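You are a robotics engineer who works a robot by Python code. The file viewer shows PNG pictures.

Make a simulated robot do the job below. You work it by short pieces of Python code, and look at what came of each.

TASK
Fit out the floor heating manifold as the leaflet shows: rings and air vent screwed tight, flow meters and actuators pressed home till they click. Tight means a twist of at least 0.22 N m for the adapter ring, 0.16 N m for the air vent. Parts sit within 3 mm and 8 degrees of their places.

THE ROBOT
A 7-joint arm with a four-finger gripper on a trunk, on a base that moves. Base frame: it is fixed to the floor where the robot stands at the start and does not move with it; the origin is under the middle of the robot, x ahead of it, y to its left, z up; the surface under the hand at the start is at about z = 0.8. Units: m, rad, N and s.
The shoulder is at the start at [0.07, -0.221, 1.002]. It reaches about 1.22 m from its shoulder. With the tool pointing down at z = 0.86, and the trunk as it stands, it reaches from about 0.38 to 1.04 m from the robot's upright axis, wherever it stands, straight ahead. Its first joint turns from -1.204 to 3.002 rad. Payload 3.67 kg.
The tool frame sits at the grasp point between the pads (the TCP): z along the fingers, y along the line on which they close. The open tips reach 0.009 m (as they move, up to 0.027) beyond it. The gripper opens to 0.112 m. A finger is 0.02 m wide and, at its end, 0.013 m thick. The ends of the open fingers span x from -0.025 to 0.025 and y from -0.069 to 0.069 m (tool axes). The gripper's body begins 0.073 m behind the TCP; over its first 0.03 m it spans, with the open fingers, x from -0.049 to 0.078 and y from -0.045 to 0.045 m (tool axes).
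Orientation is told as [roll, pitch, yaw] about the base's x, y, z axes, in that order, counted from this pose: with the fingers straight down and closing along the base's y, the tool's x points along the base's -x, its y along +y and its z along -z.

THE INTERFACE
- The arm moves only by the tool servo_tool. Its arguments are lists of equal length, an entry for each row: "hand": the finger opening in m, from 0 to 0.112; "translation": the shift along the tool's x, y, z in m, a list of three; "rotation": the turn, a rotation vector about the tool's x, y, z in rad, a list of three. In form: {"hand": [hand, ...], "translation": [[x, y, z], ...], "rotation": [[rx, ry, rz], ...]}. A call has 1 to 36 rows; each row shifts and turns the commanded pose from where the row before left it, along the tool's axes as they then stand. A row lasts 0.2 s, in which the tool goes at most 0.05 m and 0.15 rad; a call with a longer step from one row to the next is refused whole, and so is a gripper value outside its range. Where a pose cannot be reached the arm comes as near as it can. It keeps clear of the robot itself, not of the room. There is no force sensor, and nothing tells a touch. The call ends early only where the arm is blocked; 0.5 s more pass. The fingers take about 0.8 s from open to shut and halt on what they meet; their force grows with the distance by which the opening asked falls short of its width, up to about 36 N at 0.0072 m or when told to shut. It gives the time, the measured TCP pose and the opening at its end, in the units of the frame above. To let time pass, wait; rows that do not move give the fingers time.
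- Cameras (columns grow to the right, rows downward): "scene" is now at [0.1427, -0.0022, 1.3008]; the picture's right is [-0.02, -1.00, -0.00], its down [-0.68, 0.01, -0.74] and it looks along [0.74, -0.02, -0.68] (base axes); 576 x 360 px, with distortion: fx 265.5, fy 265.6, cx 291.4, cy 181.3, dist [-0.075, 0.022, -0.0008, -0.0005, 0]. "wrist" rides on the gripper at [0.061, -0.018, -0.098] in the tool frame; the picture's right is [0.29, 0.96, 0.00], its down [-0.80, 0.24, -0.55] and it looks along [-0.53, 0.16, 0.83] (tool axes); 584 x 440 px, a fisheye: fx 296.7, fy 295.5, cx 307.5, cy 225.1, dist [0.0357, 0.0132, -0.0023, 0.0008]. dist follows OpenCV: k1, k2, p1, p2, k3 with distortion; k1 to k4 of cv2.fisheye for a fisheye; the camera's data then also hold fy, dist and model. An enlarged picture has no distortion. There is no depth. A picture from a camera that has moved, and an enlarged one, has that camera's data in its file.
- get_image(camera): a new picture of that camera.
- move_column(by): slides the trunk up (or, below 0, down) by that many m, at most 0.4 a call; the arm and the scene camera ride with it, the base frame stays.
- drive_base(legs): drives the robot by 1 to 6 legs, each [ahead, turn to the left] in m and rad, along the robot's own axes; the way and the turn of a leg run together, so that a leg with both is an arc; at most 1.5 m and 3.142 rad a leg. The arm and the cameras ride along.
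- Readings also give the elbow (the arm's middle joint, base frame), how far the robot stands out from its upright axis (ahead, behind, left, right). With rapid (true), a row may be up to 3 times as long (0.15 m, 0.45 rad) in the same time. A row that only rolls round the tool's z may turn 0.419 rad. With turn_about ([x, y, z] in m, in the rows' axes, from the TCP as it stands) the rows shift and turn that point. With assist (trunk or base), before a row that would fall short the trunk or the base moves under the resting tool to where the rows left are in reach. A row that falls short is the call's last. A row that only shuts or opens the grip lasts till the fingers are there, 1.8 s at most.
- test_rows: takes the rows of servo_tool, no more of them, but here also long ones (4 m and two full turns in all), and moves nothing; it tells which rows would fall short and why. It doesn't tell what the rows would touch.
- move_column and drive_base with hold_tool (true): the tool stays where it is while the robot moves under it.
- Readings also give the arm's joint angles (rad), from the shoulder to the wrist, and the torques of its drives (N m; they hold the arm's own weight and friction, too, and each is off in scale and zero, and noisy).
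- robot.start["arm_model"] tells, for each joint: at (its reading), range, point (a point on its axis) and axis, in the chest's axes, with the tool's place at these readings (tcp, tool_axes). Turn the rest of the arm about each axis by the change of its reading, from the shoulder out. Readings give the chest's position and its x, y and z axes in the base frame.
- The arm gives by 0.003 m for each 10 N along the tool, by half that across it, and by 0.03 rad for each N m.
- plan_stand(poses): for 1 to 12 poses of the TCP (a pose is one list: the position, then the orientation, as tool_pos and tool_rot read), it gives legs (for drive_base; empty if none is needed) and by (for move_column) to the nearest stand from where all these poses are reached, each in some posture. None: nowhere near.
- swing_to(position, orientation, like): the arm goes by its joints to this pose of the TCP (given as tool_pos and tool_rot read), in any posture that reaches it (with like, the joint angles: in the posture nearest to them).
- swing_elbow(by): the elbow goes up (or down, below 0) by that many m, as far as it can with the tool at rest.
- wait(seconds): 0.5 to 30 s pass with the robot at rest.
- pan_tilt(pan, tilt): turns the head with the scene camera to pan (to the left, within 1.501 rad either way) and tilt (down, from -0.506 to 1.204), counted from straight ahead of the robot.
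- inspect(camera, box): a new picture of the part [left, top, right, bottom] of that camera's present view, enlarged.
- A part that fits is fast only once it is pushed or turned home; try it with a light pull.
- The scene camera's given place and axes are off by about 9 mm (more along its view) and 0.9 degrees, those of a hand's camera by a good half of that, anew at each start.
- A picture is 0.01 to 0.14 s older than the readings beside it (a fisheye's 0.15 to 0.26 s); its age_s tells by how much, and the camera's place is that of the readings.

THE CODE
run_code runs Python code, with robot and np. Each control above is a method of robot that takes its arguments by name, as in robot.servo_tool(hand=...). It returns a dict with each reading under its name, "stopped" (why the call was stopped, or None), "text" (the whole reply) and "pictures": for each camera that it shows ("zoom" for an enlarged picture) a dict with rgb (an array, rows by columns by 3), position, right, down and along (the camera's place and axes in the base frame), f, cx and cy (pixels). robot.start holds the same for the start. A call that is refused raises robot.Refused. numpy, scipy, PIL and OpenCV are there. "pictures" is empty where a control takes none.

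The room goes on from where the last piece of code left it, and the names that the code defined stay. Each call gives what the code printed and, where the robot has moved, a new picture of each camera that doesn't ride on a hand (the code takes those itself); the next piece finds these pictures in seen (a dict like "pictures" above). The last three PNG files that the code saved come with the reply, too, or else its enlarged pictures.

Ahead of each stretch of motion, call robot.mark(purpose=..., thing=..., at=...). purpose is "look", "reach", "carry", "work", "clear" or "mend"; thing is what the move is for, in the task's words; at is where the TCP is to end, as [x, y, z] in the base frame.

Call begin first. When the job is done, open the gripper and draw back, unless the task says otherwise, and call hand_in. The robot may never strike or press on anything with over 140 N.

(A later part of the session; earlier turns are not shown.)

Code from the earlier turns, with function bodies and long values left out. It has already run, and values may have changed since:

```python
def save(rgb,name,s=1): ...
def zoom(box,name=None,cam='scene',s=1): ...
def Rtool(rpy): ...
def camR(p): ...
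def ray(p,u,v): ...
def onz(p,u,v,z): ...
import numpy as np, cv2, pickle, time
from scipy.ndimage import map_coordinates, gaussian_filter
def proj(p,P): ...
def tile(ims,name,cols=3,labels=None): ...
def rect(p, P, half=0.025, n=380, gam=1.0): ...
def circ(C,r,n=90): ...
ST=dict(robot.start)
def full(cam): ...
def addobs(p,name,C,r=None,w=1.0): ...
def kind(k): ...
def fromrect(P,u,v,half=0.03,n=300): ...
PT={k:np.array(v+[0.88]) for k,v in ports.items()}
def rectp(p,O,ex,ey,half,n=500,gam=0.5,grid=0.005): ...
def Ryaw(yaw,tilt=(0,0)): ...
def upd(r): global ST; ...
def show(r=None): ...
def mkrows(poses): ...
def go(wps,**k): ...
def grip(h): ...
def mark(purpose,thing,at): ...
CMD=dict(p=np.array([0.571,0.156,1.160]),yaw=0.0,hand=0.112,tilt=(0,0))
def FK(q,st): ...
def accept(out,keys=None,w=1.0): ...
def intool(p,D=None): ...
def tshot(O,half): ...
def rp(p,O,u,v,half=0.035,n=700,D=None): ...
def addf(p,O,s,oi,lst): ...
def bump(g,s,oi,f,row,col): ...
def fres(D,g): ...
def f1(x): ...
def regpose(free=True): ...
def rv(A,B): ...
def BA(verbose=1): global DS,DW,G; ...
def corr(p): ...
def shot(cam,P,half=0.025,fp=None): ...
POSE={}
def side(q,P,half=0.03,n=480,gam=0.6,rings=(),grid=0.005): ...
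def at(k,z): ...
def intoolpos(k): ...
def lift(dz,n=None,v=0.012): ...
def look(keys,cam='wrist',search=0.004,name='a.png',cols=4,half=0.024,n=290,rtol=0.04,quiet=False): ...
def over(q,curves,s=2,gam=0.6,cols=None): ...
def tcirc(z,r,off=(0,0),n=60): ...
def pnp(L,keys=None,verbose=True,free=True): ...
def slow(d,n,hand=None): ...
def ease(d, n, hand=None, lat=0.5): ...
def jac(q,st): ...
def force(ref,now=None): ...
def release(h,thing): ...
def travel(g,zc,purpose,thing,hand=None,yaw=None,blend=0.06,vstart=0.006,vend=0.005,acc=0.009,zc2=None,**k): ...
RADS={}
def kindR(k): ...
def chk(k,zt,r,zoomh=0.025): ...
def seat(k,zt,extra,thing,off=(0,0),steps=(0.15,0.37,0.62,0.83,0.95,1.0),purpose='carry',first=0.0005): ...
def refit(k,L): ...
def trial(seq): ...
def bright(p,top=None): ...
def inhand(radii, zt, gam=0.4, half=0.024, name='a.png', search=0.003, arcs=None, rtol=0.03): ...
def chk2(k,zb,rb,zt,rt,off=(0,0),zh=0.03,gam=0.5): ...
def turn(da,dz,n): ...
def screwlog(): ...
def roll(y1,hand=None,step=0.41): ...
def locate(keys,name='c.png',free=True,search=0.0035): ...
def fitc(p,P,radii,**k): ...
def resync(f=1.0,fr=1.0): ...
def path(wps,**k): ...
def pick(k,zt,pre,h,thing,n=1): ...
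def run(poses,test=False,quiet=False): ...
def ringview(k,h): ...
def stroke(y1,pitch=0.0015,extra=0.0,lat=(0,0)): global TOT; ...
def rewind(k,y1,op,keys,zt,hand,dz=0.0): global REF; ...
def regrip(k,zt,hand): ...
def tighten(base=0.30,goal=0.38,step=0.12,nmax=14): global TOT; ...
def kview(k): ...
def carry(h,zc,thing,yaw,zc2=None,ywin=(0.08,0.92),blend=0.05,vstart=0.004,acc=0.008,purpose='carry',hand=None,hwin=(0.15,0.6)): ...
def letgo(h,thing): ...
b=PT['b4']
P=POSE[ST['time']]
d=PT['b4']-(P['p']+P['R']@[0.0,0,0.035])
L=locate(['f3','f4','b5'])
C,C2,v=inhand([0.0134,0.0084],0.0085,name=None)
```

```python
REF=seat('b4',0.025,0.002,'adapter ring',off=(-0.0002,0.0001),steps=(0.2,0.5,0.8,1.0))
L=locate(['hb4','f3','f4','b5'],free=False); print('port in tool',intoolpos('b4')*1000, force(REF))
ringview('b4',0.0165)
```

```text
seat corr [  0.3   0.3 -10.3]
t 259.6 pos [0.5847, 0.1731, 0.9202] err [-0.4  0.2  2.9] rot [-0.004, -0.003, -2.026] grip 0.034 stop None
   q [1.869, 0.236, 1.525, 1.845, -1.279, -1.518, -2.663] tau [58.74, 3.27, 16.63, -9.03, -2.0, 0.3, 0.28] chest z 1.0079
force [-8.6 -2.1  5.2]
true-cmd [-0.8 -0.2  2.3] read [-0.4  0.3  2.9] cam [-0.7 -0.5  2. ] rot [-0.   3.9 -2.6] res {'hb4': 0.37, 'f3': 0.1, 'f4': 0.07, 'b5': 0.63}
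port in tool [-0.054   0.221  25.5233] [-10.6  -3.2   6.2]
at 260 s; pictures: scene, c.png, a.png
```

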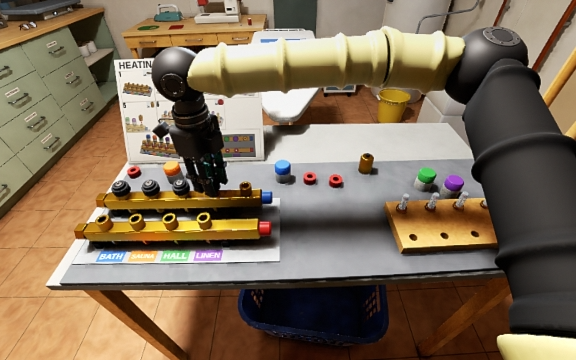

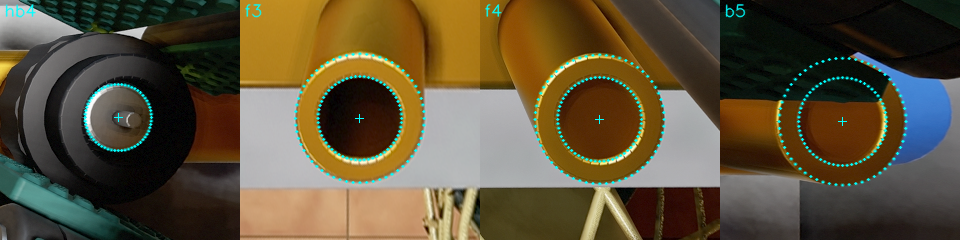

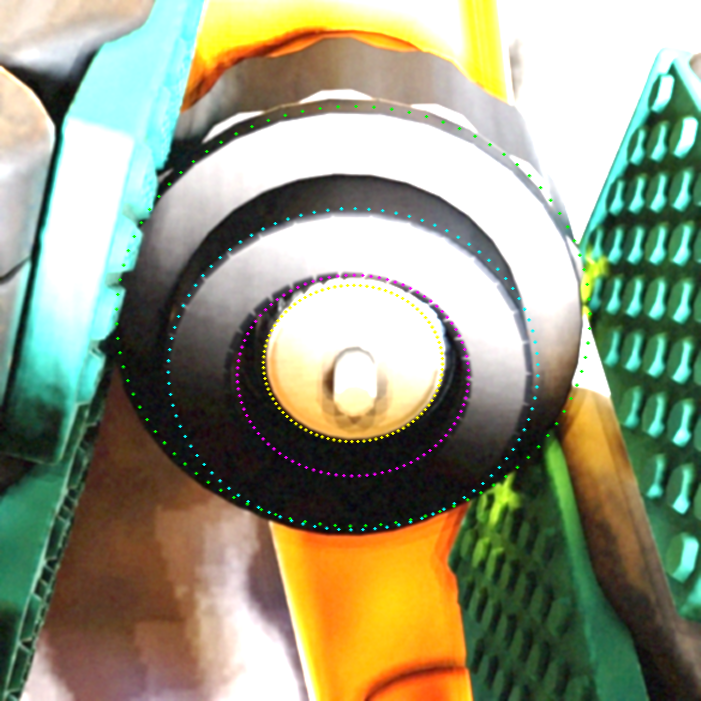

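```python
TOT=0; mark('work','adapter ring',CMD['p']-[0,0,0.0045])
stroke(-1.35,extra=-0.0003,lat=(-0.0012,-0.0003))
L=rewind('b4',4.25,0.045,['hb4','f3','f4','b5'],0.0235,0.030,dz=0.0015)
ringview('b4',0.0151)
regrip('b4',0.0235,0.029)
stroke(-1.35,extra=0.0003)
```

```text
total 321 cmdz 0.9163 F [-16.5   7.3  -0.3] [0.5845, 0.1717, 0.9183] yawerr -0.005 t7 0.25 q7 2.368 0.0333
true-cmd [ 1.2 -0.8 -0.3] read [ 1.9 -1.3 -0.7] cam [ 0.5 -0.5  0.1] rot [ 3.  -0.4 -4.8] res {'hb4': 0.26, 'f3': 0.13, 'f4': 0.1, 'b5': 0.8}
port in tool [ 0.35 -0.99 23.36]
regrip corr [-0.7  0.8  0. ]
0.0341 [-1.5 -0.2  4.2]
total 642 cmdz 0.9162 F [-16.9   5.3   1.7] [0.5845, 0.1714, 0.9158] yawerr -0.01 t7 0.28 q7 2.403 0.0341
at 272 s; pictures: scene, c.png, a.png
```

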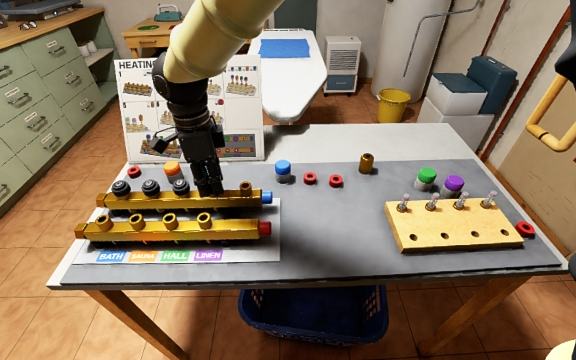

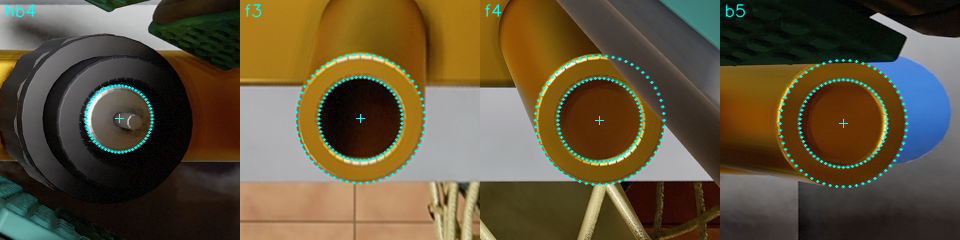

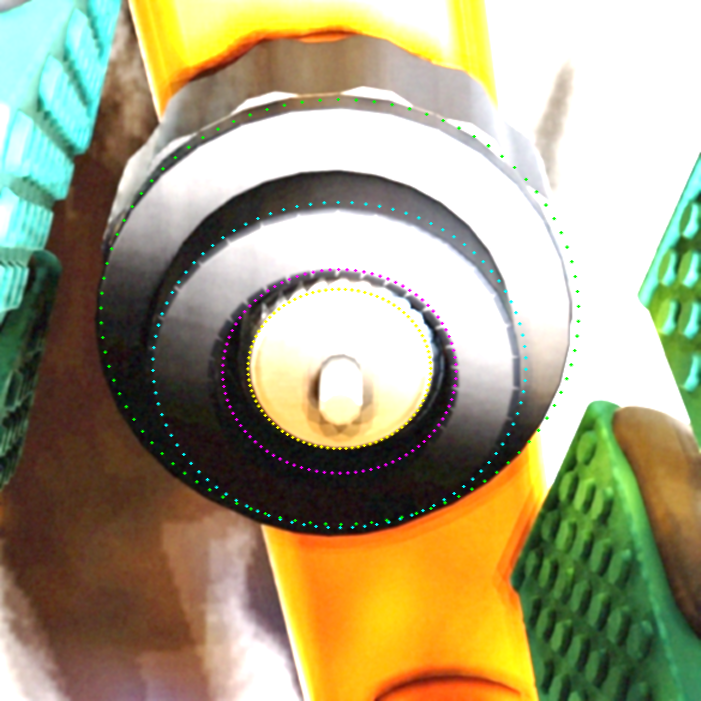

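```python
L=rewind('b4',4.25,0.045,['hb4','f3','f4','b5'],0.022,0.030,dz=0.0)
regrip('b4',0.022,0.029)
stroke(-1.35,extra=0.0003)
assert ST['joint torques'][6]<0.55
L=rewind('b4',2.9,0.045,['hb4','f4','b5','hb3','f3'],0.021,0.030)
ringview('b4',0.0125)
```

```text
true-cmd [ 1.5 -0.5 -0.1] read [ 1.2 -0.6  0. ] cam [ 1.2 -0.7  0.4] rot [ 5.1 -1.1 -6.2] res {'hb4': 0.25, 'f3': 0.14, 'f4': 0.11, 'b5': 0.75}
port in tool [-0.5  -0.14 21.89]
regrip corr [-0.3 -0.4  0. ]
0.0347 [ 3.5  0.5 -2.3]
total 963 cmdz 0.9145 F [-13.7   4.8  -1.9] [0.5839, 0.1716, 0.9143] yawerr -0.013 t7 0.25 q7 2.419 0.0339
true-cmd [ 1.5 -0.   0.9] read [ 1.8 -0.7  0.5] cam [1.1 0.6 0.3] rot [ 2.6 -2.3 -6.4] res {'hb4': 0.41, 'f4': 0.17, 'b5': 0.33, 'hb3': 0.59, 'f3': 0.13}
port in tool [ 0.12  0.41 21.27]
at 284 s; pictures: scene, c.png, a.png
```

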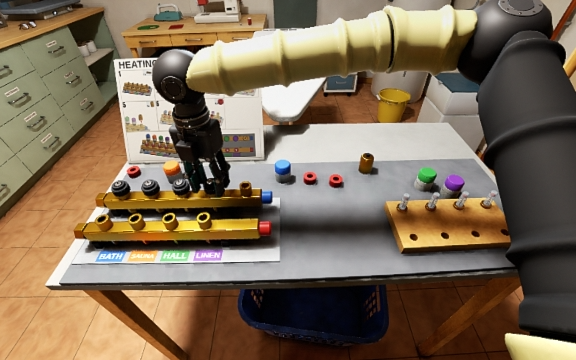

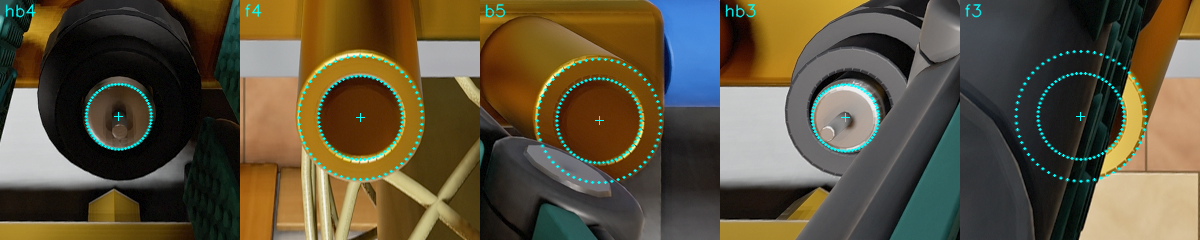

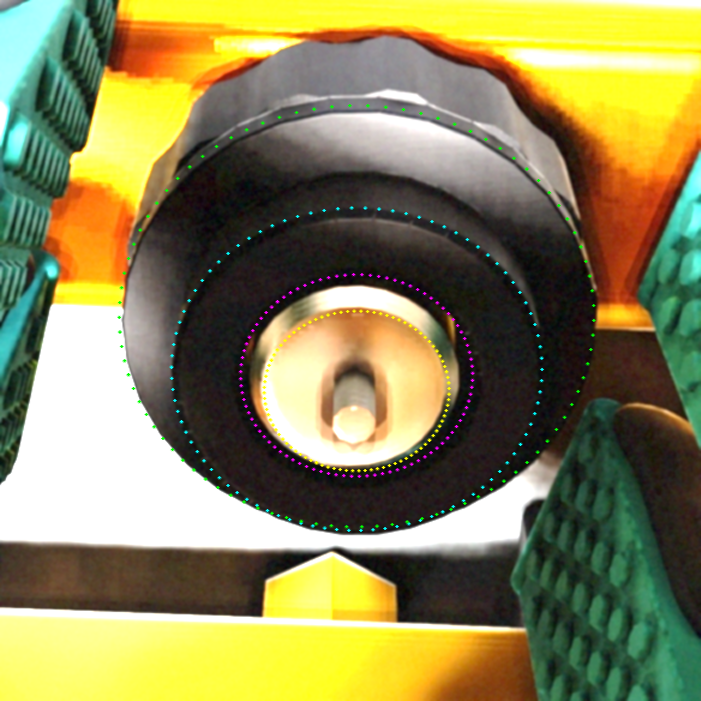

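```python
regrip('b4',0.021,0.0285)
stroke(CMD['yaw']-np.radians(1088)+TOT)
if ST['joint torques'][6]<0.75: print(tighten(goal=0.45,step=0.10))
upd(robot.wait(seconds=0.5)); print(ST['joint torques'][6])
```

```text
regrip corr [0. 0. 0.]
0.0346 [-2.1 -3.1  4.6]
total 1088 cmdz 0.914 F [0.1 0.  2.5] [0.5835, 0.1724, 0.9137] yawerr -0.003 t7 0.53 q7 0.717 0.0346
1094 t7 0.29 yawerr 0.002 0.9137 0.0346
1099 t7 0.76 yawerr 0.01 0.9137 0.0346
True
0.87
at 288 s; pictures: scene
```

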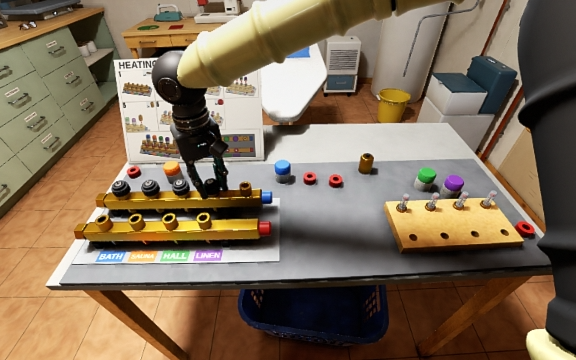

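```python
letgo(0.046,'adapter ring')
k='blue'
carry([PT[k][0],PT[k][1],0.867],0.975,'actuator',np.pi/2,zc2=0.96,purpose='reach',hand=0.066,ywin=(0.12,0.75),blend=0.05,vstart=0.006,acc=0.009,hwin=(0.15,0.55))
L=locate([k,'b5','hb4','r2'],search=0.006)
print(intoolpos(k)*1000,L[k][3])
def aview(k):
    z=tshot([0,0,0.008],0.032); rt=PT[k]
    return over(corr(z),[circ(rt,0.0183),circ(rt-[0,0,0.004],0.021),circ(rt-[0,0,0.0505],0.021)],1.2,0.6)
z=shot('scene',PT['b4']+[0,0,0.005],0.03); rt=PT['b4']+[0,0,0.012]
tile([aview(k),over(corr(z),[circ(rt,0.0134),circ(rt-[0,0,0.021],0.0183),circ(PT['hb4'],0.0066)],1.3,0.5)],'a.png',2)
```

```text
14 every row is in reach
t 293.0 pos [0.6965, 0.0135, 0.8684] err [ 1.9 -1.3  1.4] rot [-0.001, -0.001, 1.567] grip 0.0655 stop None
   q [2.019, 0.449, 1.176, 1.815, -1.213, -1.304, -0.333] tau [63.83, -1.64, 18.04, -7.14, -0.08, -0.08, 0.36] chest z 1.0074
true-cmd [ 2.1 -1.6  0.8] read [ 1.7 -1.   1.7] cam [ 0.6 -1.2  1.8] rot [-0.1  0.6 -0.4] res {'blue': 0.1, 'b5': 4.87}
[-1.5594  2.0965  3.6951] [0.018]
at 293 s; pictures: scene, c.png, a.png
```

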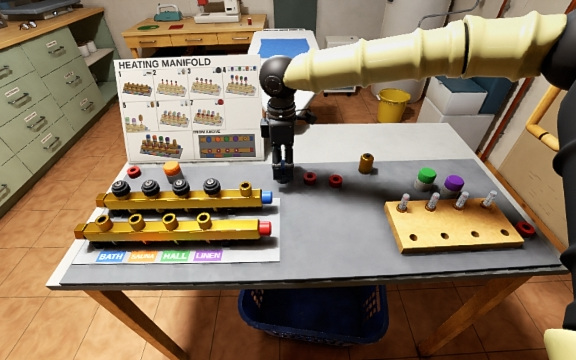

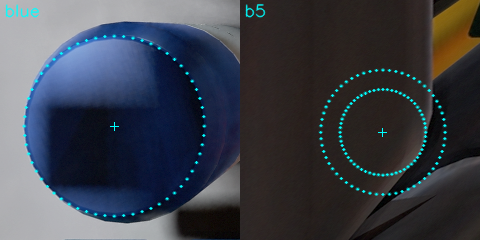

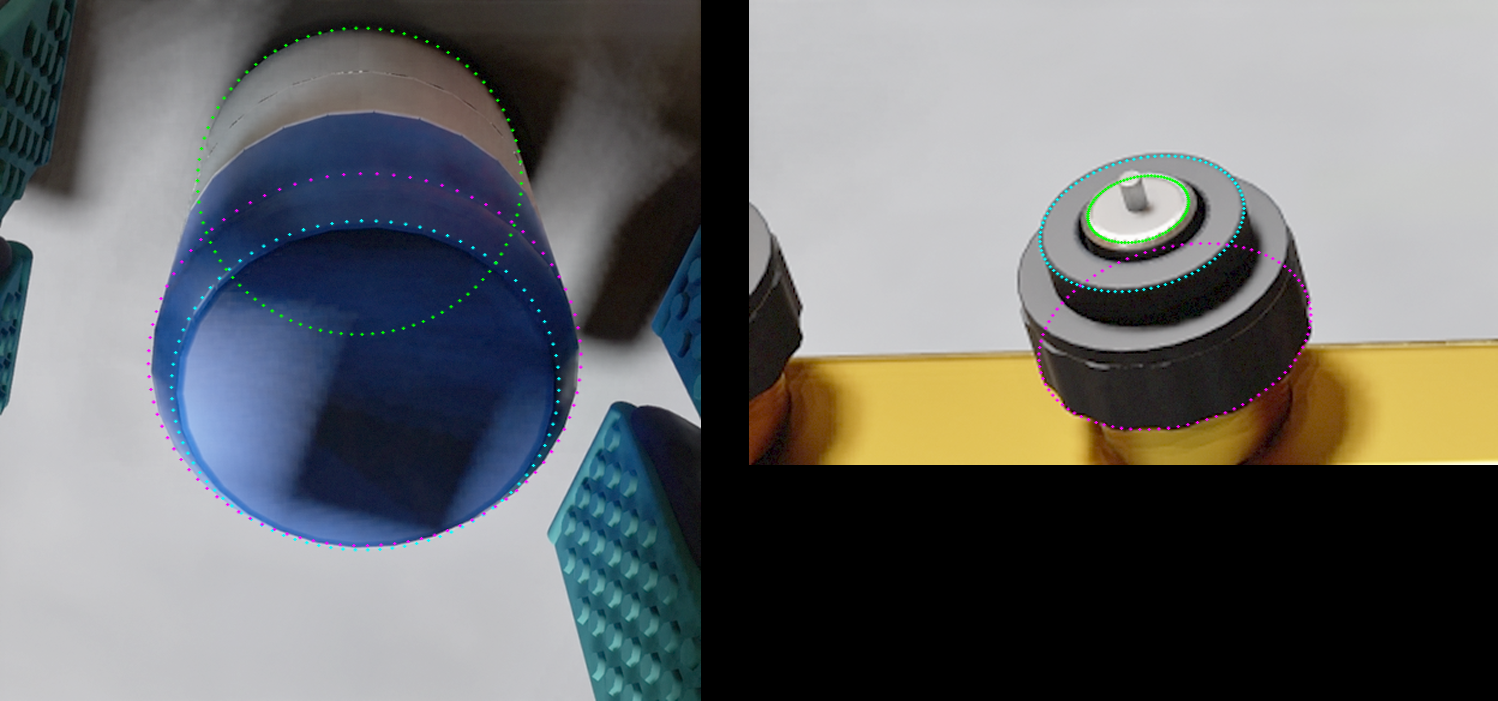

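```python
resync(0.8)
pick('blue',-0.003,0.052,0.032,'actuator',n=2)
b=PT['b1']
carry([b[0],b[1],0.972],1.0,'actuator',np.pi/2,vstart=0.004)
for i in (1,2,3,4):
    PT['kb%d'%i]=PT['b%d'%i]+[0,0,0.012]; RADS['kb%d'%i]=[0.0133,0.0085]
L=locate(['f1','f2','r1','orange','kb2','hb2'])
print('port in tool',intoolpos('b1')*1000)
def chk3(k,off=(0,0),zt=-0.003):
    z=shot('scene',PT[k]+[0,0,0.03],0.04); rt=PT[k]+[0,0,0.012]
    a=over(corr(z),[circ(rt,0.0134),circ(rt-[0,0,0.021],0.0183),tcirc(zt+0.0505,0.021,off)],1.4,0.55)
    z=tshot([0,0,0.012],0.036)
    b=over(corr(z),[circ(rt-[0,0,0.021],0.0183),tcirc(zt+0.004,0.021,off),tcirc(zt+0.0505,0.021,off),tcirc(zt,0.018,off),circ(PT[k]-[0,0,0.021],0.0128)],1.1,0.55)
    tile([a,b],'a.png',2)
chk3('b1')
```

```text
pick corr [-2.1  1.6 -6.7]
t 294.8 pos [0.6948, 0.015, 0.8624] err [ 0.6 -0.1  1.5] rot [-0.001, -0.001, 1.567] grip 0.0403 stop None
   q [2.016, 0.445, 1.169, 1.822, -1.218, -1.293, -0.325] tau [61.9, -0.76, 17.57, -7.57, -0.44, -0.04, 0.24] chest z 1.0073
16 every row is in reach
t 298.5 pos [0.5844, 0.384, 0.9713] err [-0.1  1.4 -0.7] rot [-0.001, -0.001, 1.569] grip 0.0403 stop None
   q [2.117, -0.195, 1.354, 1.386, -0.974, -1.384, -0.105] tau [56.46, 16.43, 15.33, -12.34, -0.2, -0.08, 0.23] chest z 1.0086
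true-cmd [1.3 2.3 0.9] read [0.5 1.2 0.8] cam [0.1 1.8 0.1] rot [ 0.4  0.2 -1.2] res {'f1': 0.23, 'f2': 0.09, 'r1': 0.21}
port in tool [ 2.2822  1.2431 78.7021]
at 299 s; pictures: scene, c.png, a.png
```

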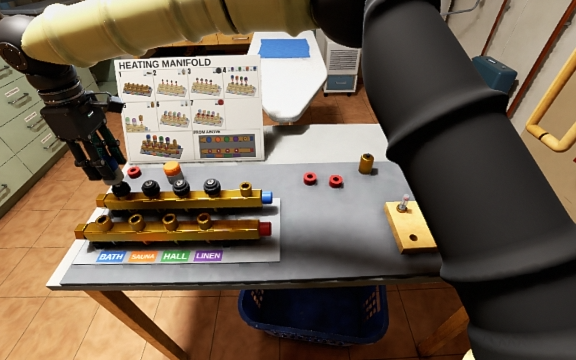

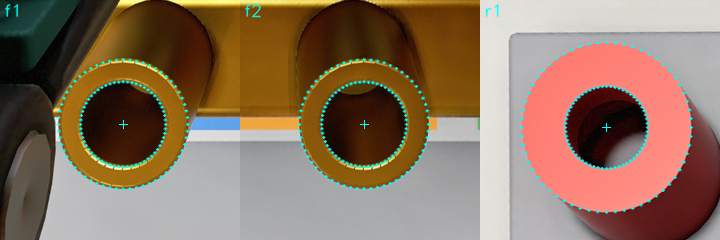

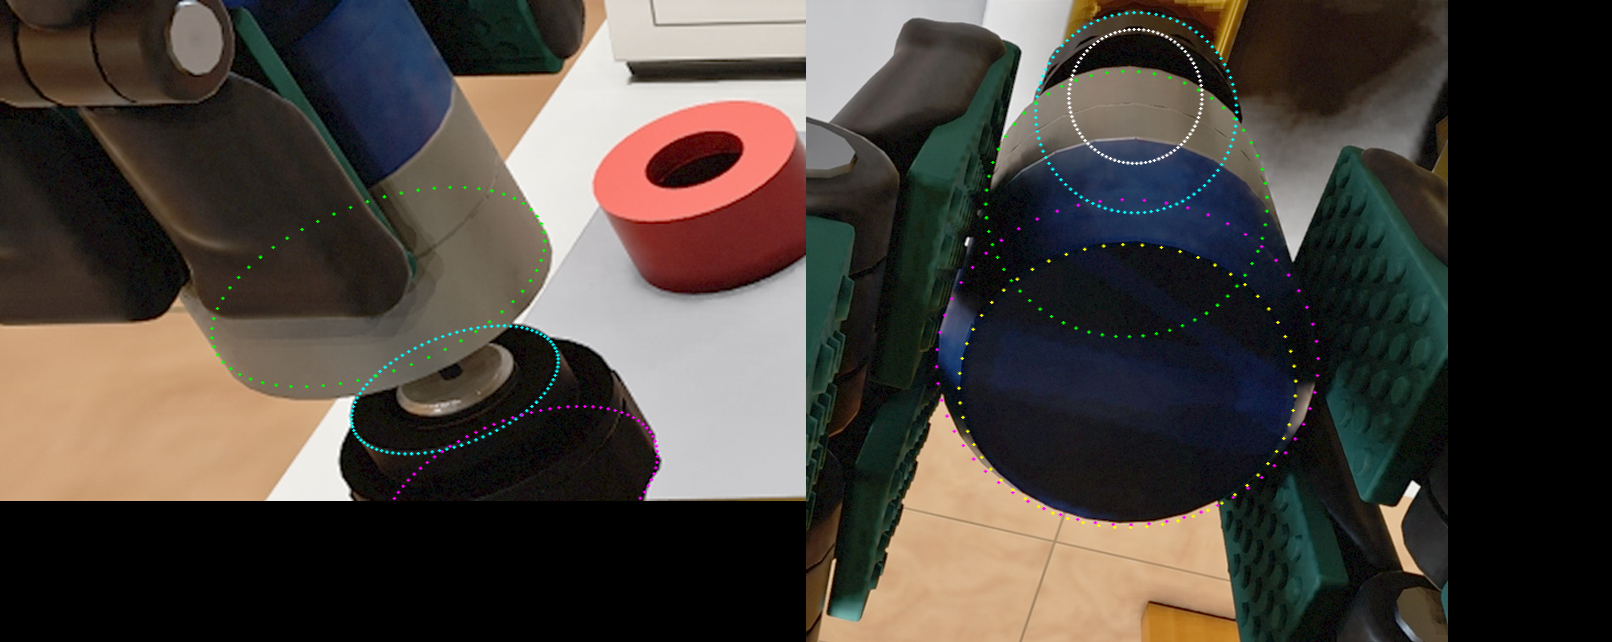

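```python
def approach(k,zt,thing,off=(0,0),n=3,more=0.01):
    P=POSE[ST['time']]; d=PT[k]-(P['p']+P['R']@[off[0],off[1],zt]); resync(0.8)
    mark('carry',thing,CMD['p']+d-[0,0,more]); t0=np.array(CMD['tilt']); ps=ease(d,n)
    run([(p[0],p[1],p[2],tuple(t0*(1-(i+1)/n))) for i,p in enumerate(ps)])
approach('b1',0.0645,'actuator')
L=locate(['f1','f2','r1','orange'])
print('port in tool',intoolpos('b1')*1000)
chk3('b1',zt=-0.001)
```

```text
t 299.8 pos [0.5838, 0.3816, 0.9582] err [-0.5 -0.5 -0.3] rot [0.001, -0.001, 1.567] grip 0.0403 stop None
   q [2.105, -0.188, 1.347, 1.408, -0.988, -1.368, -0.093] tau [58.18, 15.7, 16.68, -11.73, -0.01, -0.11, 0.27] chest z 1.0068
true-cmd [-0.2 -1.1  1.2] read [-0.6 -0.5 -0. ] cam [-1.2 -2.   0.4] rot [0.7 0.2 0.2] res {'f1': 0.17, 'f2': 0.11, 'r1': 0.15}
port in tool [-1.5576 -0.4085 65.5628]
at 300 s; pictures: scene, c.png, a.png
```

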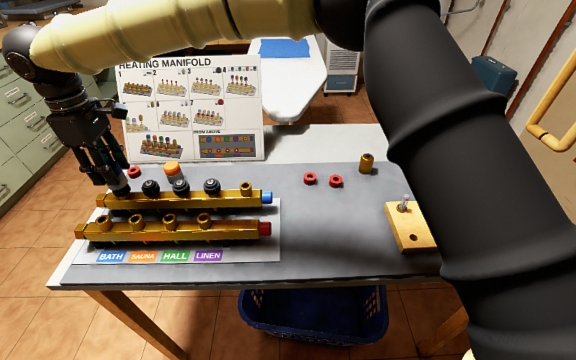

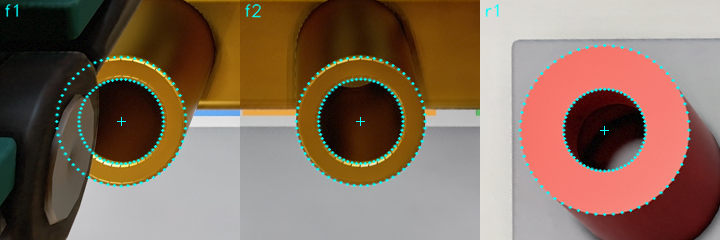

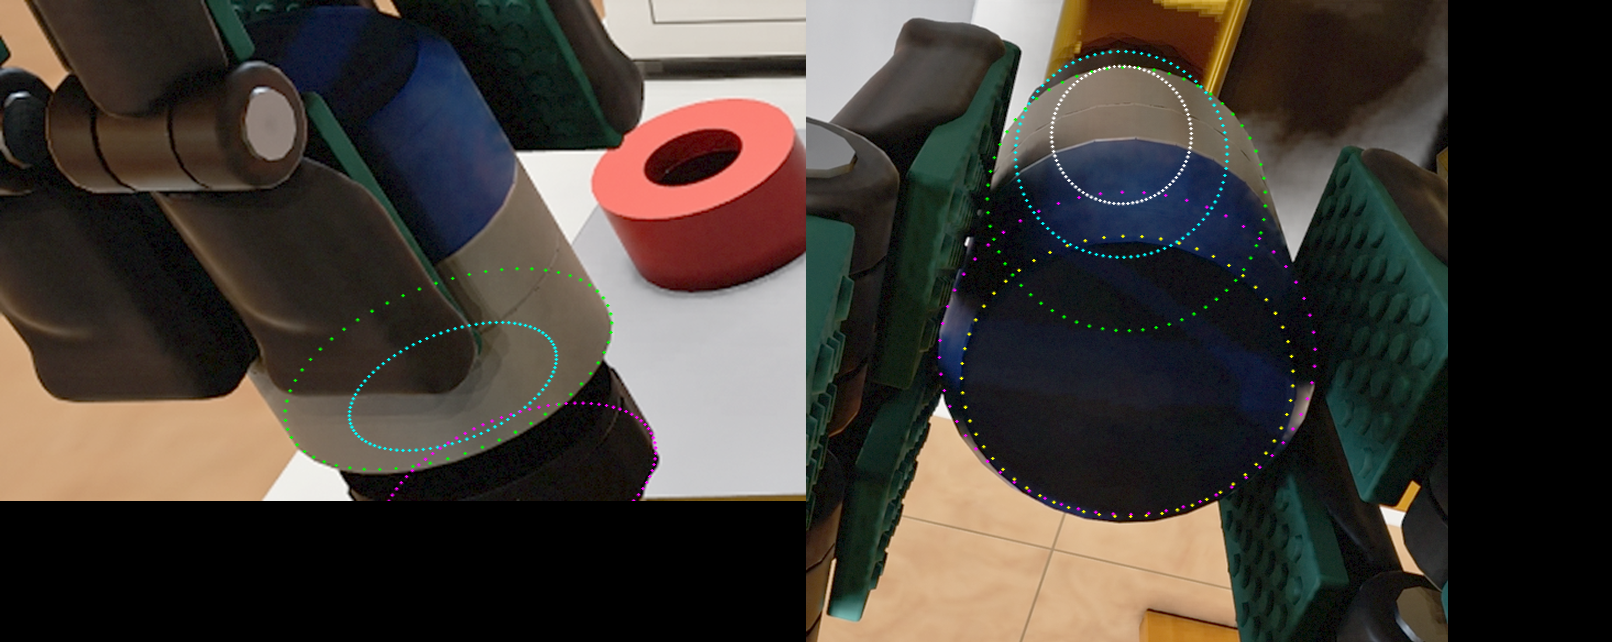

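```python
REF=seat('b1',0.058,0.0,'actuator',off=(-0.0002,0),steps=(0.3,0.7,1.0),purpose='work')
z0=CMD['p'][2]
for i in range(6):
    F=force(REF)
    if F[2]>24: break
    run(slow([0,0,-0.002],1),quiet=True); print(round((z0-CMD['p'][2])*1000,1),force(REF),ST['tool_pos'],ST['grip_width'])
L=locate(['f1','f2','r1'],free=False)
print('port in tool',intoolpos('b1')*1000)
chk3('b1',zt=-0.001)
```

```text
seat corr [ 0.4  1.4 -7.6]
t 301.4 pos [0.5841, 0.3827, 0.9507] err [-0.6 -0.8 -0.2] rot [-0.001, -0.001, 1.567] grip 0.0403 stop None
   q [2.1, -0.194, 1.339, 1.41, -0.991, -1.358, -0.091] tau [57.14, 15.2, 15.97, -10.84, 0.08, -0.05, 0.28] chest z 1.0068
force [ 0.7 -0.2  1.2]
2.0 [ 2.3 -0.1  4. ] [0.5839, 0.3827, 0.9505] 0.0403
4.0 [6.  0.2 8.9] [0.5845, 0.3824, 0.9504] 0.0403
6.0 [ 4.1  0.6 11.4] [0.5845, 0.3824, 0.9504] 0.0403
8.0 [ 4.4  0.9 18.7] [0.5845, 0.3824, 0.9504] 0.0403
10.0 [ 9.3  1.7 19.4] [0.5845, 0.3824, 0.9504] 0.0403
12.0 [ 9.1  2.7 26.1] [0.5845, 0.3823, 0.9504] 0.0403
true-cmd [ 0.  -1.1 11.1] read [-0.3 -1.2 11.4] cam [-1.2 -1.3 11. ] rot [ 3.7 -2.7 -1.3] res {'f1': 0.25, 'f2': 0.06, 'r1': 0.18}
port in tool [-0.0228  0.3435 55.827 ]
at 305 s; pictures: scene, c.png, a.png
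```

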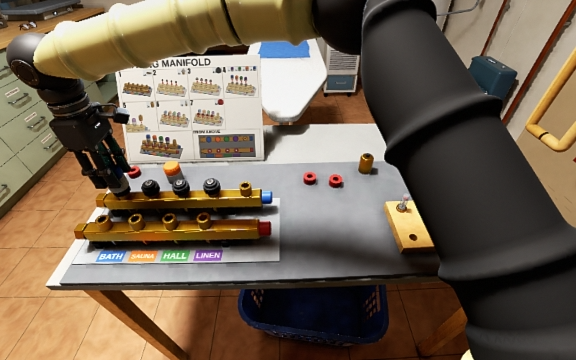

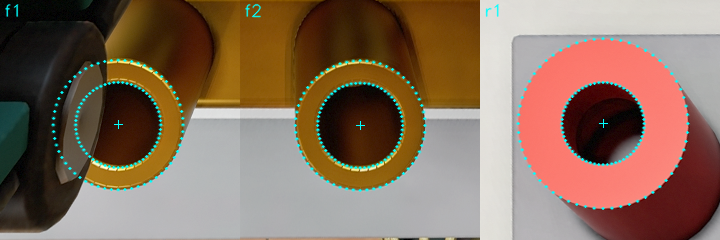

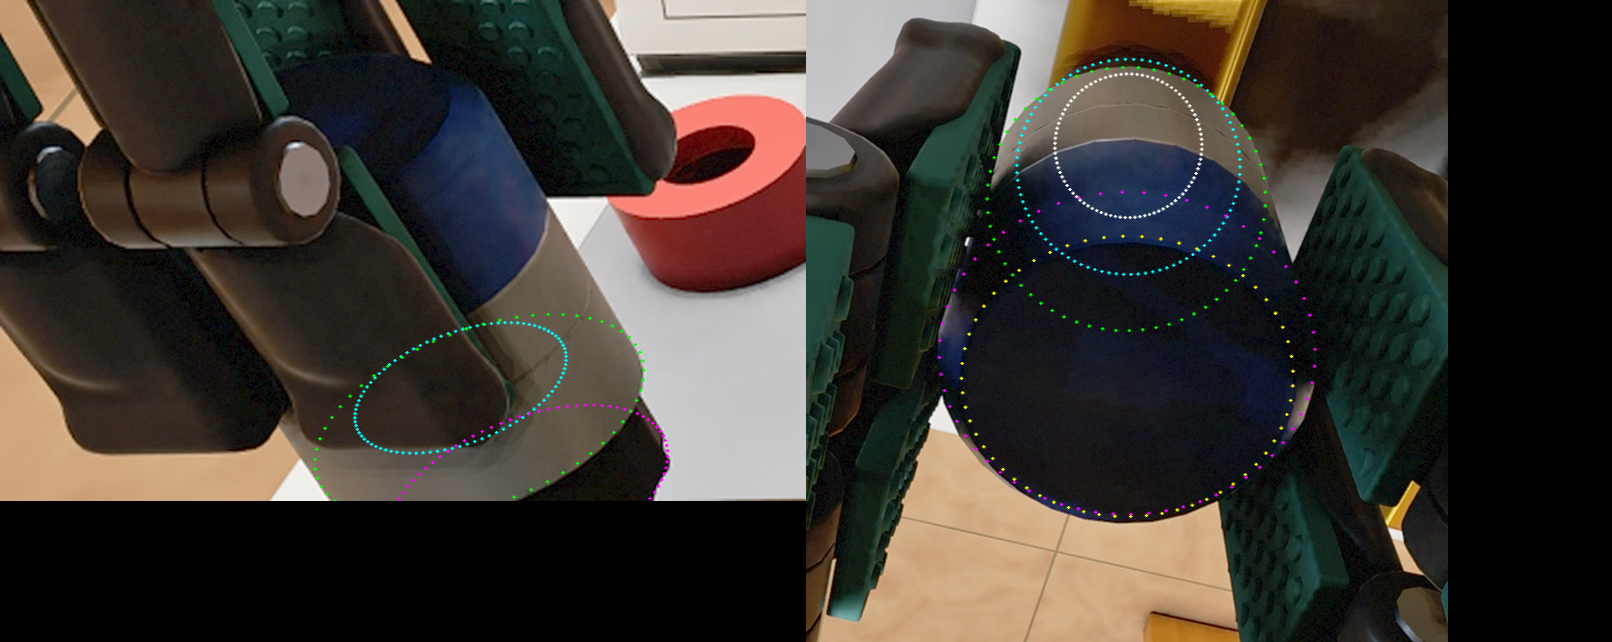

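```python
mark('work','actuator',CMD['p']+[0,0,0.014])
run(slow([0,0,0.0111],2),quiet=True); print(force(REF),ST['tool_pos'])
run(slow([0,0,0.003],2),quiet=True); print(force(REF),ST['tool_pos'])
L=locate(['f1','f2','r1'],free=False)
print('port in tool',intoolpos('b1')*1000,force(REF))
```

```text
[ 8.   1.1 -5.2] [0.5844, 0.3824, 0.9503]
[  5.8  -0.6 -10.3] [0.5844, 0.3824, 0.9503]
true-cmd [-0.9 -1.2  1.1] read [-2.7 -2.8 -0.3] cam [-2.6 -2.   0.7] rot [ 1.  -2.6 -0.9] res {'f1': 0.2, 'f2': 0.07, 'r1': 0.39}
port in tool [-0.2487 -0.6069 59.9302] [ 4.5 -0.2  0.2]
at 306 s; pictures: scene, c.png
```

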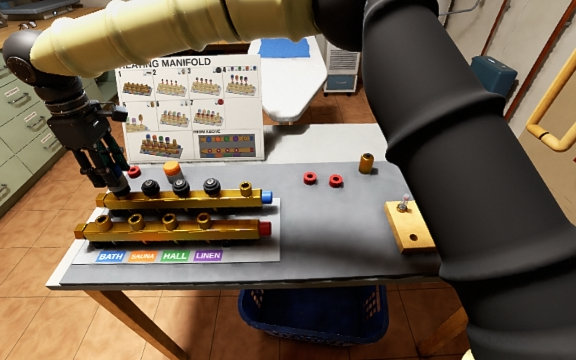

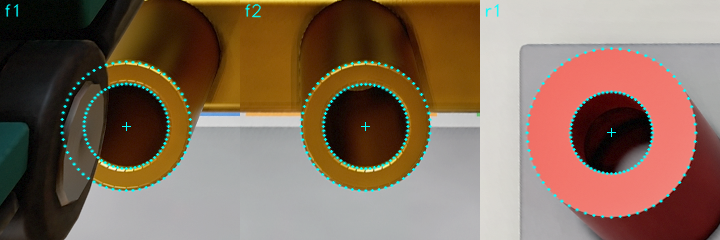

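```python
show()
def chk3(k,off=(0,0),zt=-0.001):
    z=shot('scene',PT[k]+[0,0,0.012],0.034); rt=PT[k]+[0,0,0.012]
    a=over(corr(z),[circ(rt-[0,0,0.007],0.018),circ(rt-[0,0,0.021],0.0183),tcirc(zt+0.0505,0.021,off)],1.6,0.5)
    z=tshot([0,0,0.012],0.036)
    b=over(corr(z),[circ(rt-[0,0,0.021],0.0183),tcirc(zt+0.004,0.021,off),tcirc(zt+0.0505,0.021,off),tcirc(zt,0.018,off),circ(PT[k]-[0,0,0.021],0.0128)],1.1,0.55)
    tile([a,b],'a.png',2)
chk3('b1')
zoom([148,128,178,147],'b.png',s=1.8)
```

```text
t 306.2 pos [0.582, 0.3807, 0.9527] err [-2.7 -2.8 -0.3] rot [-0.004, -0.001, 1.569] grip 0.0403 stop None
   q [2.103, -0.192, 1.342, 1.412, -0.991, -1.36, -0.089] tau [56.84, 14.38, 17.09, -9.84, 1.04, -0.1, 0.32] chest z 1.0075
at 306 s; pictures: a.png, b.png
```

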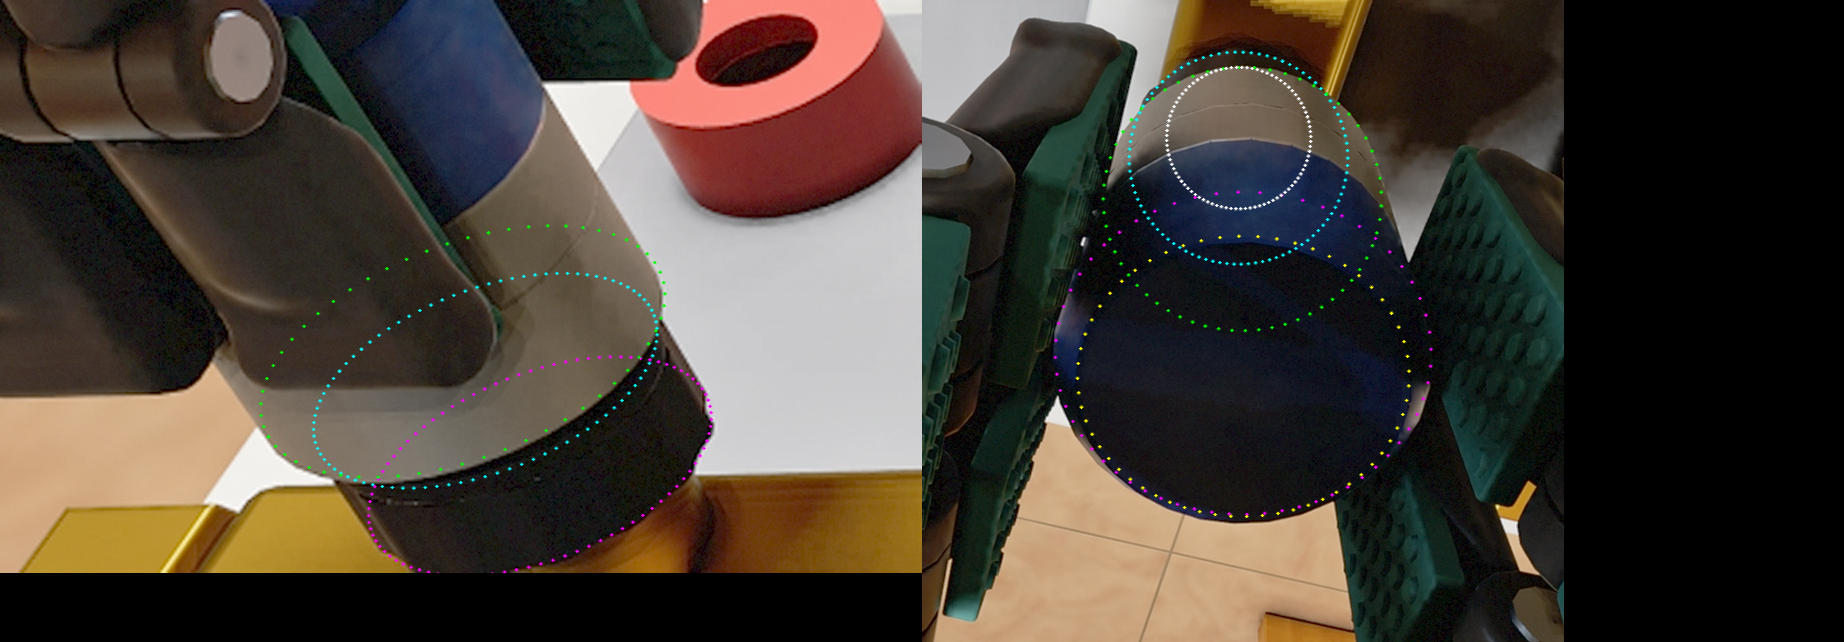

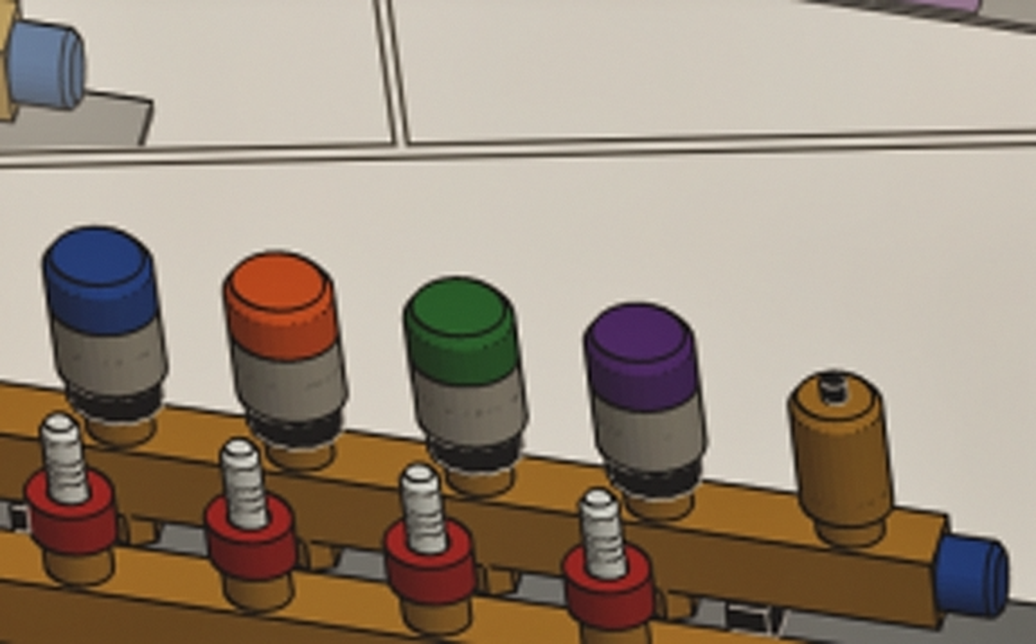

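```python
mark('mend','actuator',CMD['p']+[0,0,0.012])
run(ease([0.001,0.001,0.012],3))
L=locate(['f1','f2','r1'])
print('port in tool',intoolpos('b1')*1000)
chk3('b1')
```

```text
t 307.1 pos [0.5839, 0.3817, 0.9641] err [-1.8 -2.8 -0.9] rot [0.0, -0.003, 1.571] grip 0.0403 stop None
   q [2.114, -0.192, 1.347, 1.4, -0.977, -1.374, -0.099] tau [57.23, 16.35, 15.98, -11.85, 0.05, -0.13, 0.32] chest z 1.0074
true-cmd [-1.2 -1.8 -0.4] read [-1.6 -2.9 -1.1] cam [-2.4 -2.  -1.7] rot [0.  0.3 0.1] res {'f1': 0.18, 'f2': 0.06, 'r1': 0.19}
port in tool [ 0.1103 -0.0634 70.4955]
at 308 s; pictures: scene, c.png, a.png
```

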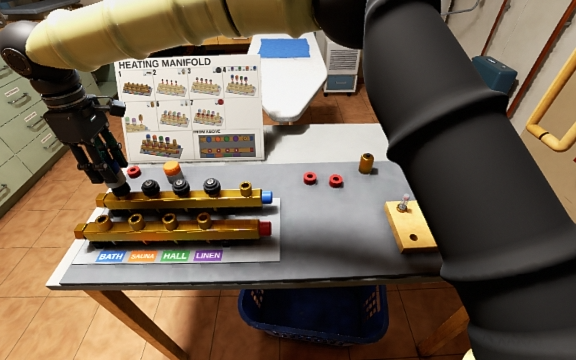

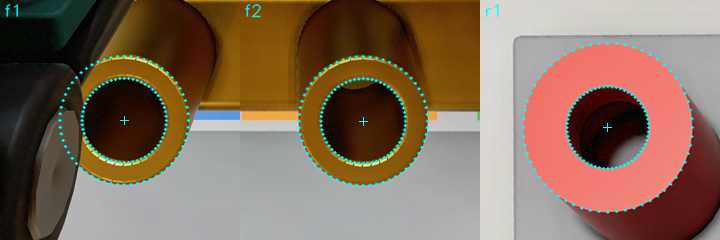

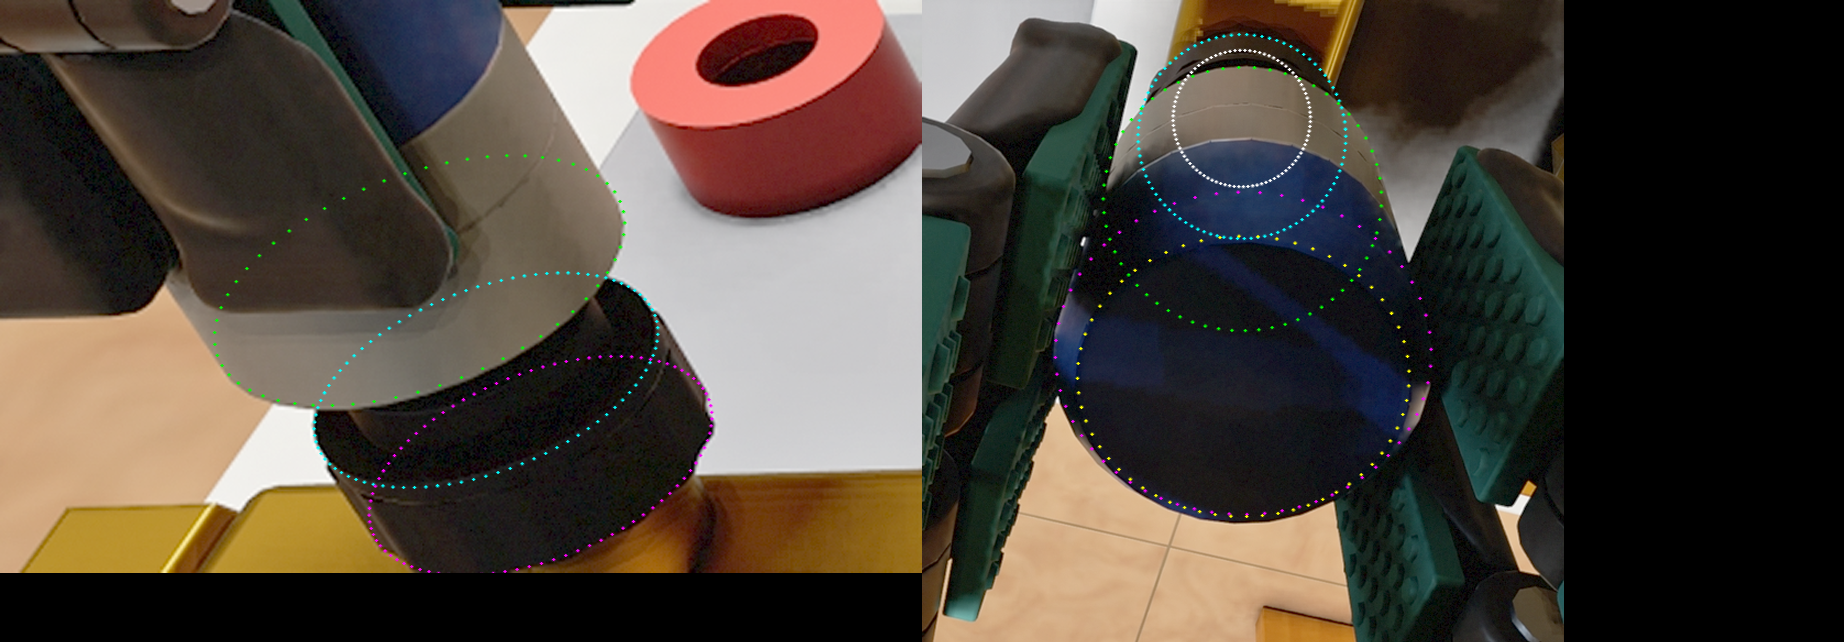

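```python
def edgez(k,r=0.021,z0=0.003,z1=0.012,zh=0.034):
    # height of the held part's lower rim over the port, from the scene camera
    z=shot('scene',PT[k]+[0,0,0.008],zh); q=corr(z); g=gaussian_filter(np.asarray(z['rgb'],float).mean(2),1.0)
    d=q['position']-PT[k]; a0=np.arctan2(d[1],d[0]); a=a0+np.linspace(-0.9,0.9,40); zs=np.arange(z0,z1,0.0001); v=[]
    for h in zs:
        uv=proj(q,PT[k]+np.stack([r*np.cos(a),r*np.sin(a),h+0*a],1)); v.append(np.mean(map_coordinates(g**0.5,[uv[:,1],uv[:,0]],order=1)))
    dv=np.abs(np.gradient(gaussian_filter(np.array(v),1.5))); return round(zs[dv.argmax()]*1000,2)
print('rim',edgez('b1',z1=0.025))
REF=seat('b1',0.0585,0.0,'actuator',steps=(0.3,0.7,1.0),purpose='work')
z0=CMD['p'][2]; print('rim',edgez('b1'))
for i in range(9):
    F=force(REF)
    if F[2]>36: break
    lat=np.clip(F[:2]*0.00008,-0.0004,0.0004) if np.linalg.norm(F[:2])>3 else np.zeros(2)
    run(slow([lat[0],lat[1],-0.0018],1),quiet=True); print(round((z0-CMD['p'][2])*1000,1),force(REF),ST['tool_pos'],ST['grip_width'],'rim',edgez('b1'))
L=locate(['f1','f2','r1'],free=False)
print('port in tool',intoolpos('b1')*1000,'rim',edgez('b1'))
chk3('b1')
```

```text
rim 20.4
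seat corr [  0.1  -0.1 -12. ]
t 308.8 pos [0.5828, 0.3822, 0.9508] err [-2.9 -2.2 -2.2] rot [0.0, -0.003, 1.569] grip 0.0403 stop None
   q [2.098, -0.194, 1.342, 1.407, -0.993, -1.363, -0.093] tau [58.02, 15.99, 16.36, -11.11, -0.05, -0.05, 0.26] chest z 1.007
force [ 0.1 -0.2 -0.6]
rim 9.3
1.8 [ 0.2 -0.4 -0.1] [0.5844, 0.3823, 0.95] 0.0403 rim 8.0
3.6 [-0.3 -0.   0.8] [0.5846, 0.3827, 0.9497] 0.0403 rim 7.2
5.4 [-1.9 -4.6  7.7] [0.5846, 0.3829, 0.9494] 0.0403 rim 7.1
7.2 [ 0.2 -0.6  8.2] [0.585, 0.3821, 0.9486] 0.0403 rim 5.8
9.0 [ 1.1  1.2 11.5] [0.585, 0.3821, 0.9486] 0.0403 rim 5.7
10.8 [-0.3  0.1 20.4] [0.585, 0.3821, 0.9486] 0.0403 rim 5.7
12.6 [ 1.6  1.6 22.3] [0.585, 0.3821, 0.9486] 0.0403 rim 5.7
14.4 [ 1.6  3.7 27.9] [0.585, 0.382, 0.9486] 0.0403 rim 5.7
16.2 [-1.7 -0.8 32.9] [0.585, 0.382, 0.9486] 0.0403 rim 5.9
true-cmd [-1.1 -2.  13. ] read [-0.7 -2.3 11.8] cam [-2.1 -1.7 12.1] rot [ 4.5 -3.  -1.4] res {'f1': 0.18, 'f2': 0.04, 'r1': 0.26}
port in tool [-0.0278  0.2742 55.6173] rim 5.6
at 313 s; pictures: scene, c.png, a.png
```

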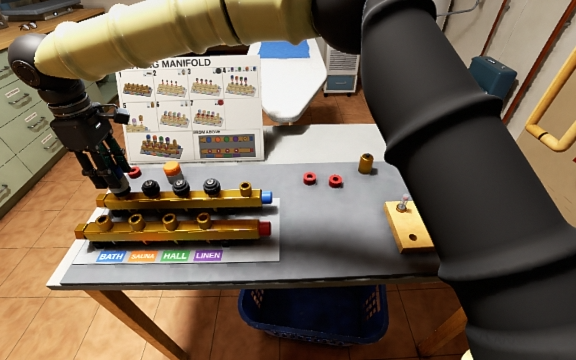

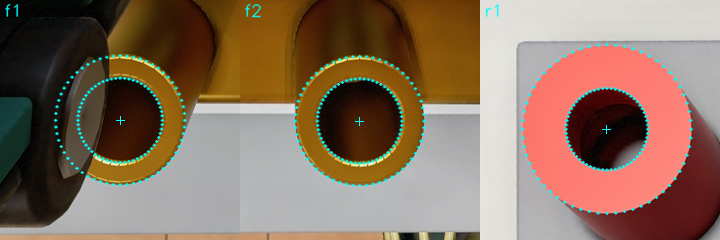

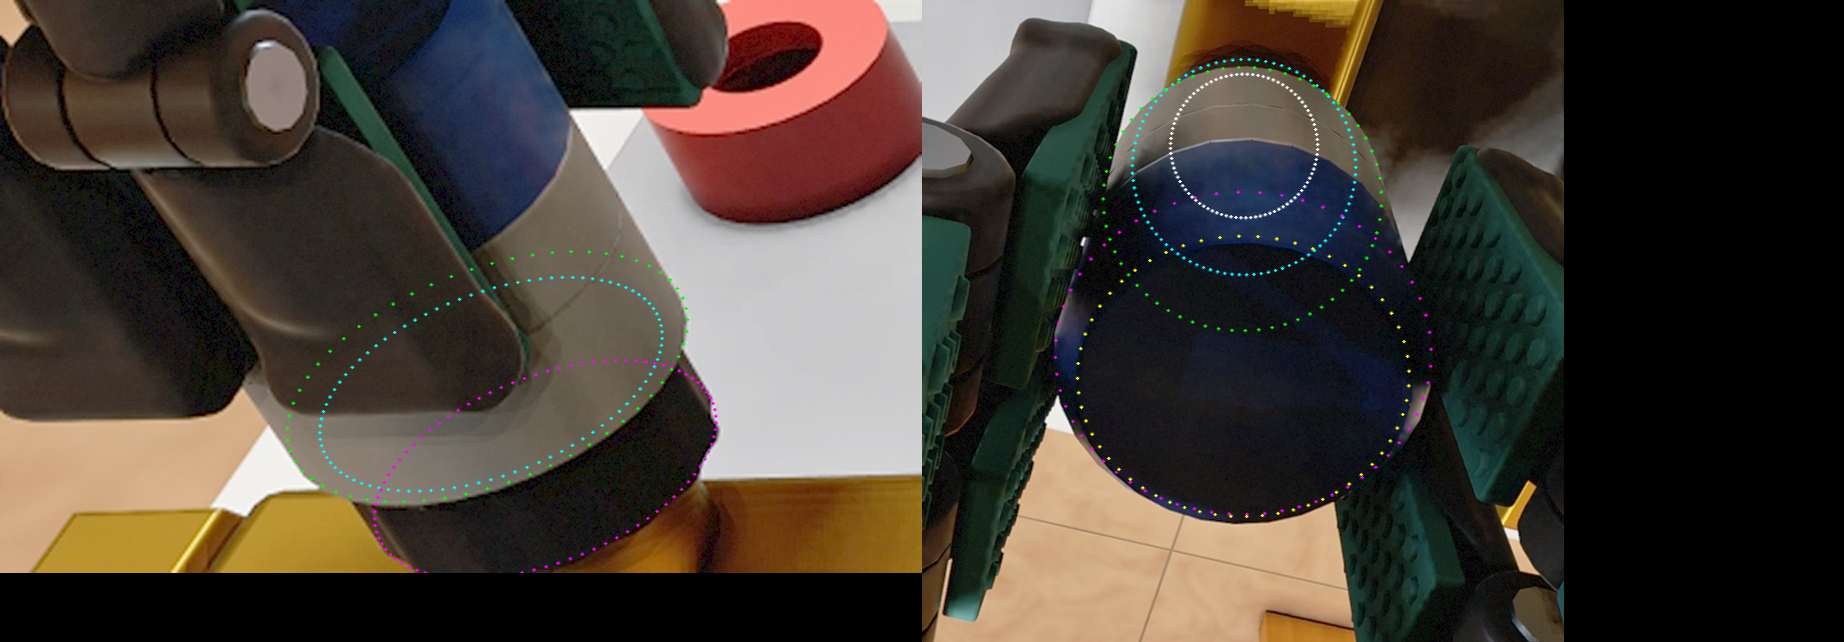

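```python
def pull(k,up,goal=-4.5,rim=True,thing='actuator',**kw):
    mark('work',thing,CMD['p']+[0,0,up+0.002])
    run(slow([0,0,up],2),quiet=True); F=force(REF); print('eased',F,ST['tool_pos'][2]); tot=up
    for i in range(4):
        if F[2]<goal: break
        dz=min(0.002,max(0.0006,(F[2]-goal+0.5)*0.0003)); tot+=dz
        run(slow([0,0,dz],1),quiet=True); F=force(REF); print(round(tot*1000,1),F,ST['tool_pos'][2],edgez(k,**kw) if rim else '')
    upd(robot.wait(seconds=0.5)); print('held',force(REF),ST['tool_pos'][2],edgez(k,**kw) if rim else '')
pull('b1',0.0095)
```

```text
eased [-2.1 -1.5  0.7] 0.9486
11.2 [-2.7 -3.3  3.7] 0.9486 5.8
13.2 [ 0.3 -1.8 -4.3] 0.9486 5.7
13.8 [-1.6 -3.8 -4.6] 0.9486 5.8
held [-0.7 -2.7 -5.1] 0.9486 5.9
at 315 s; pictures: scene, 1007_zoom.png, 1010_zoom.png, 1013_zoom.png
```

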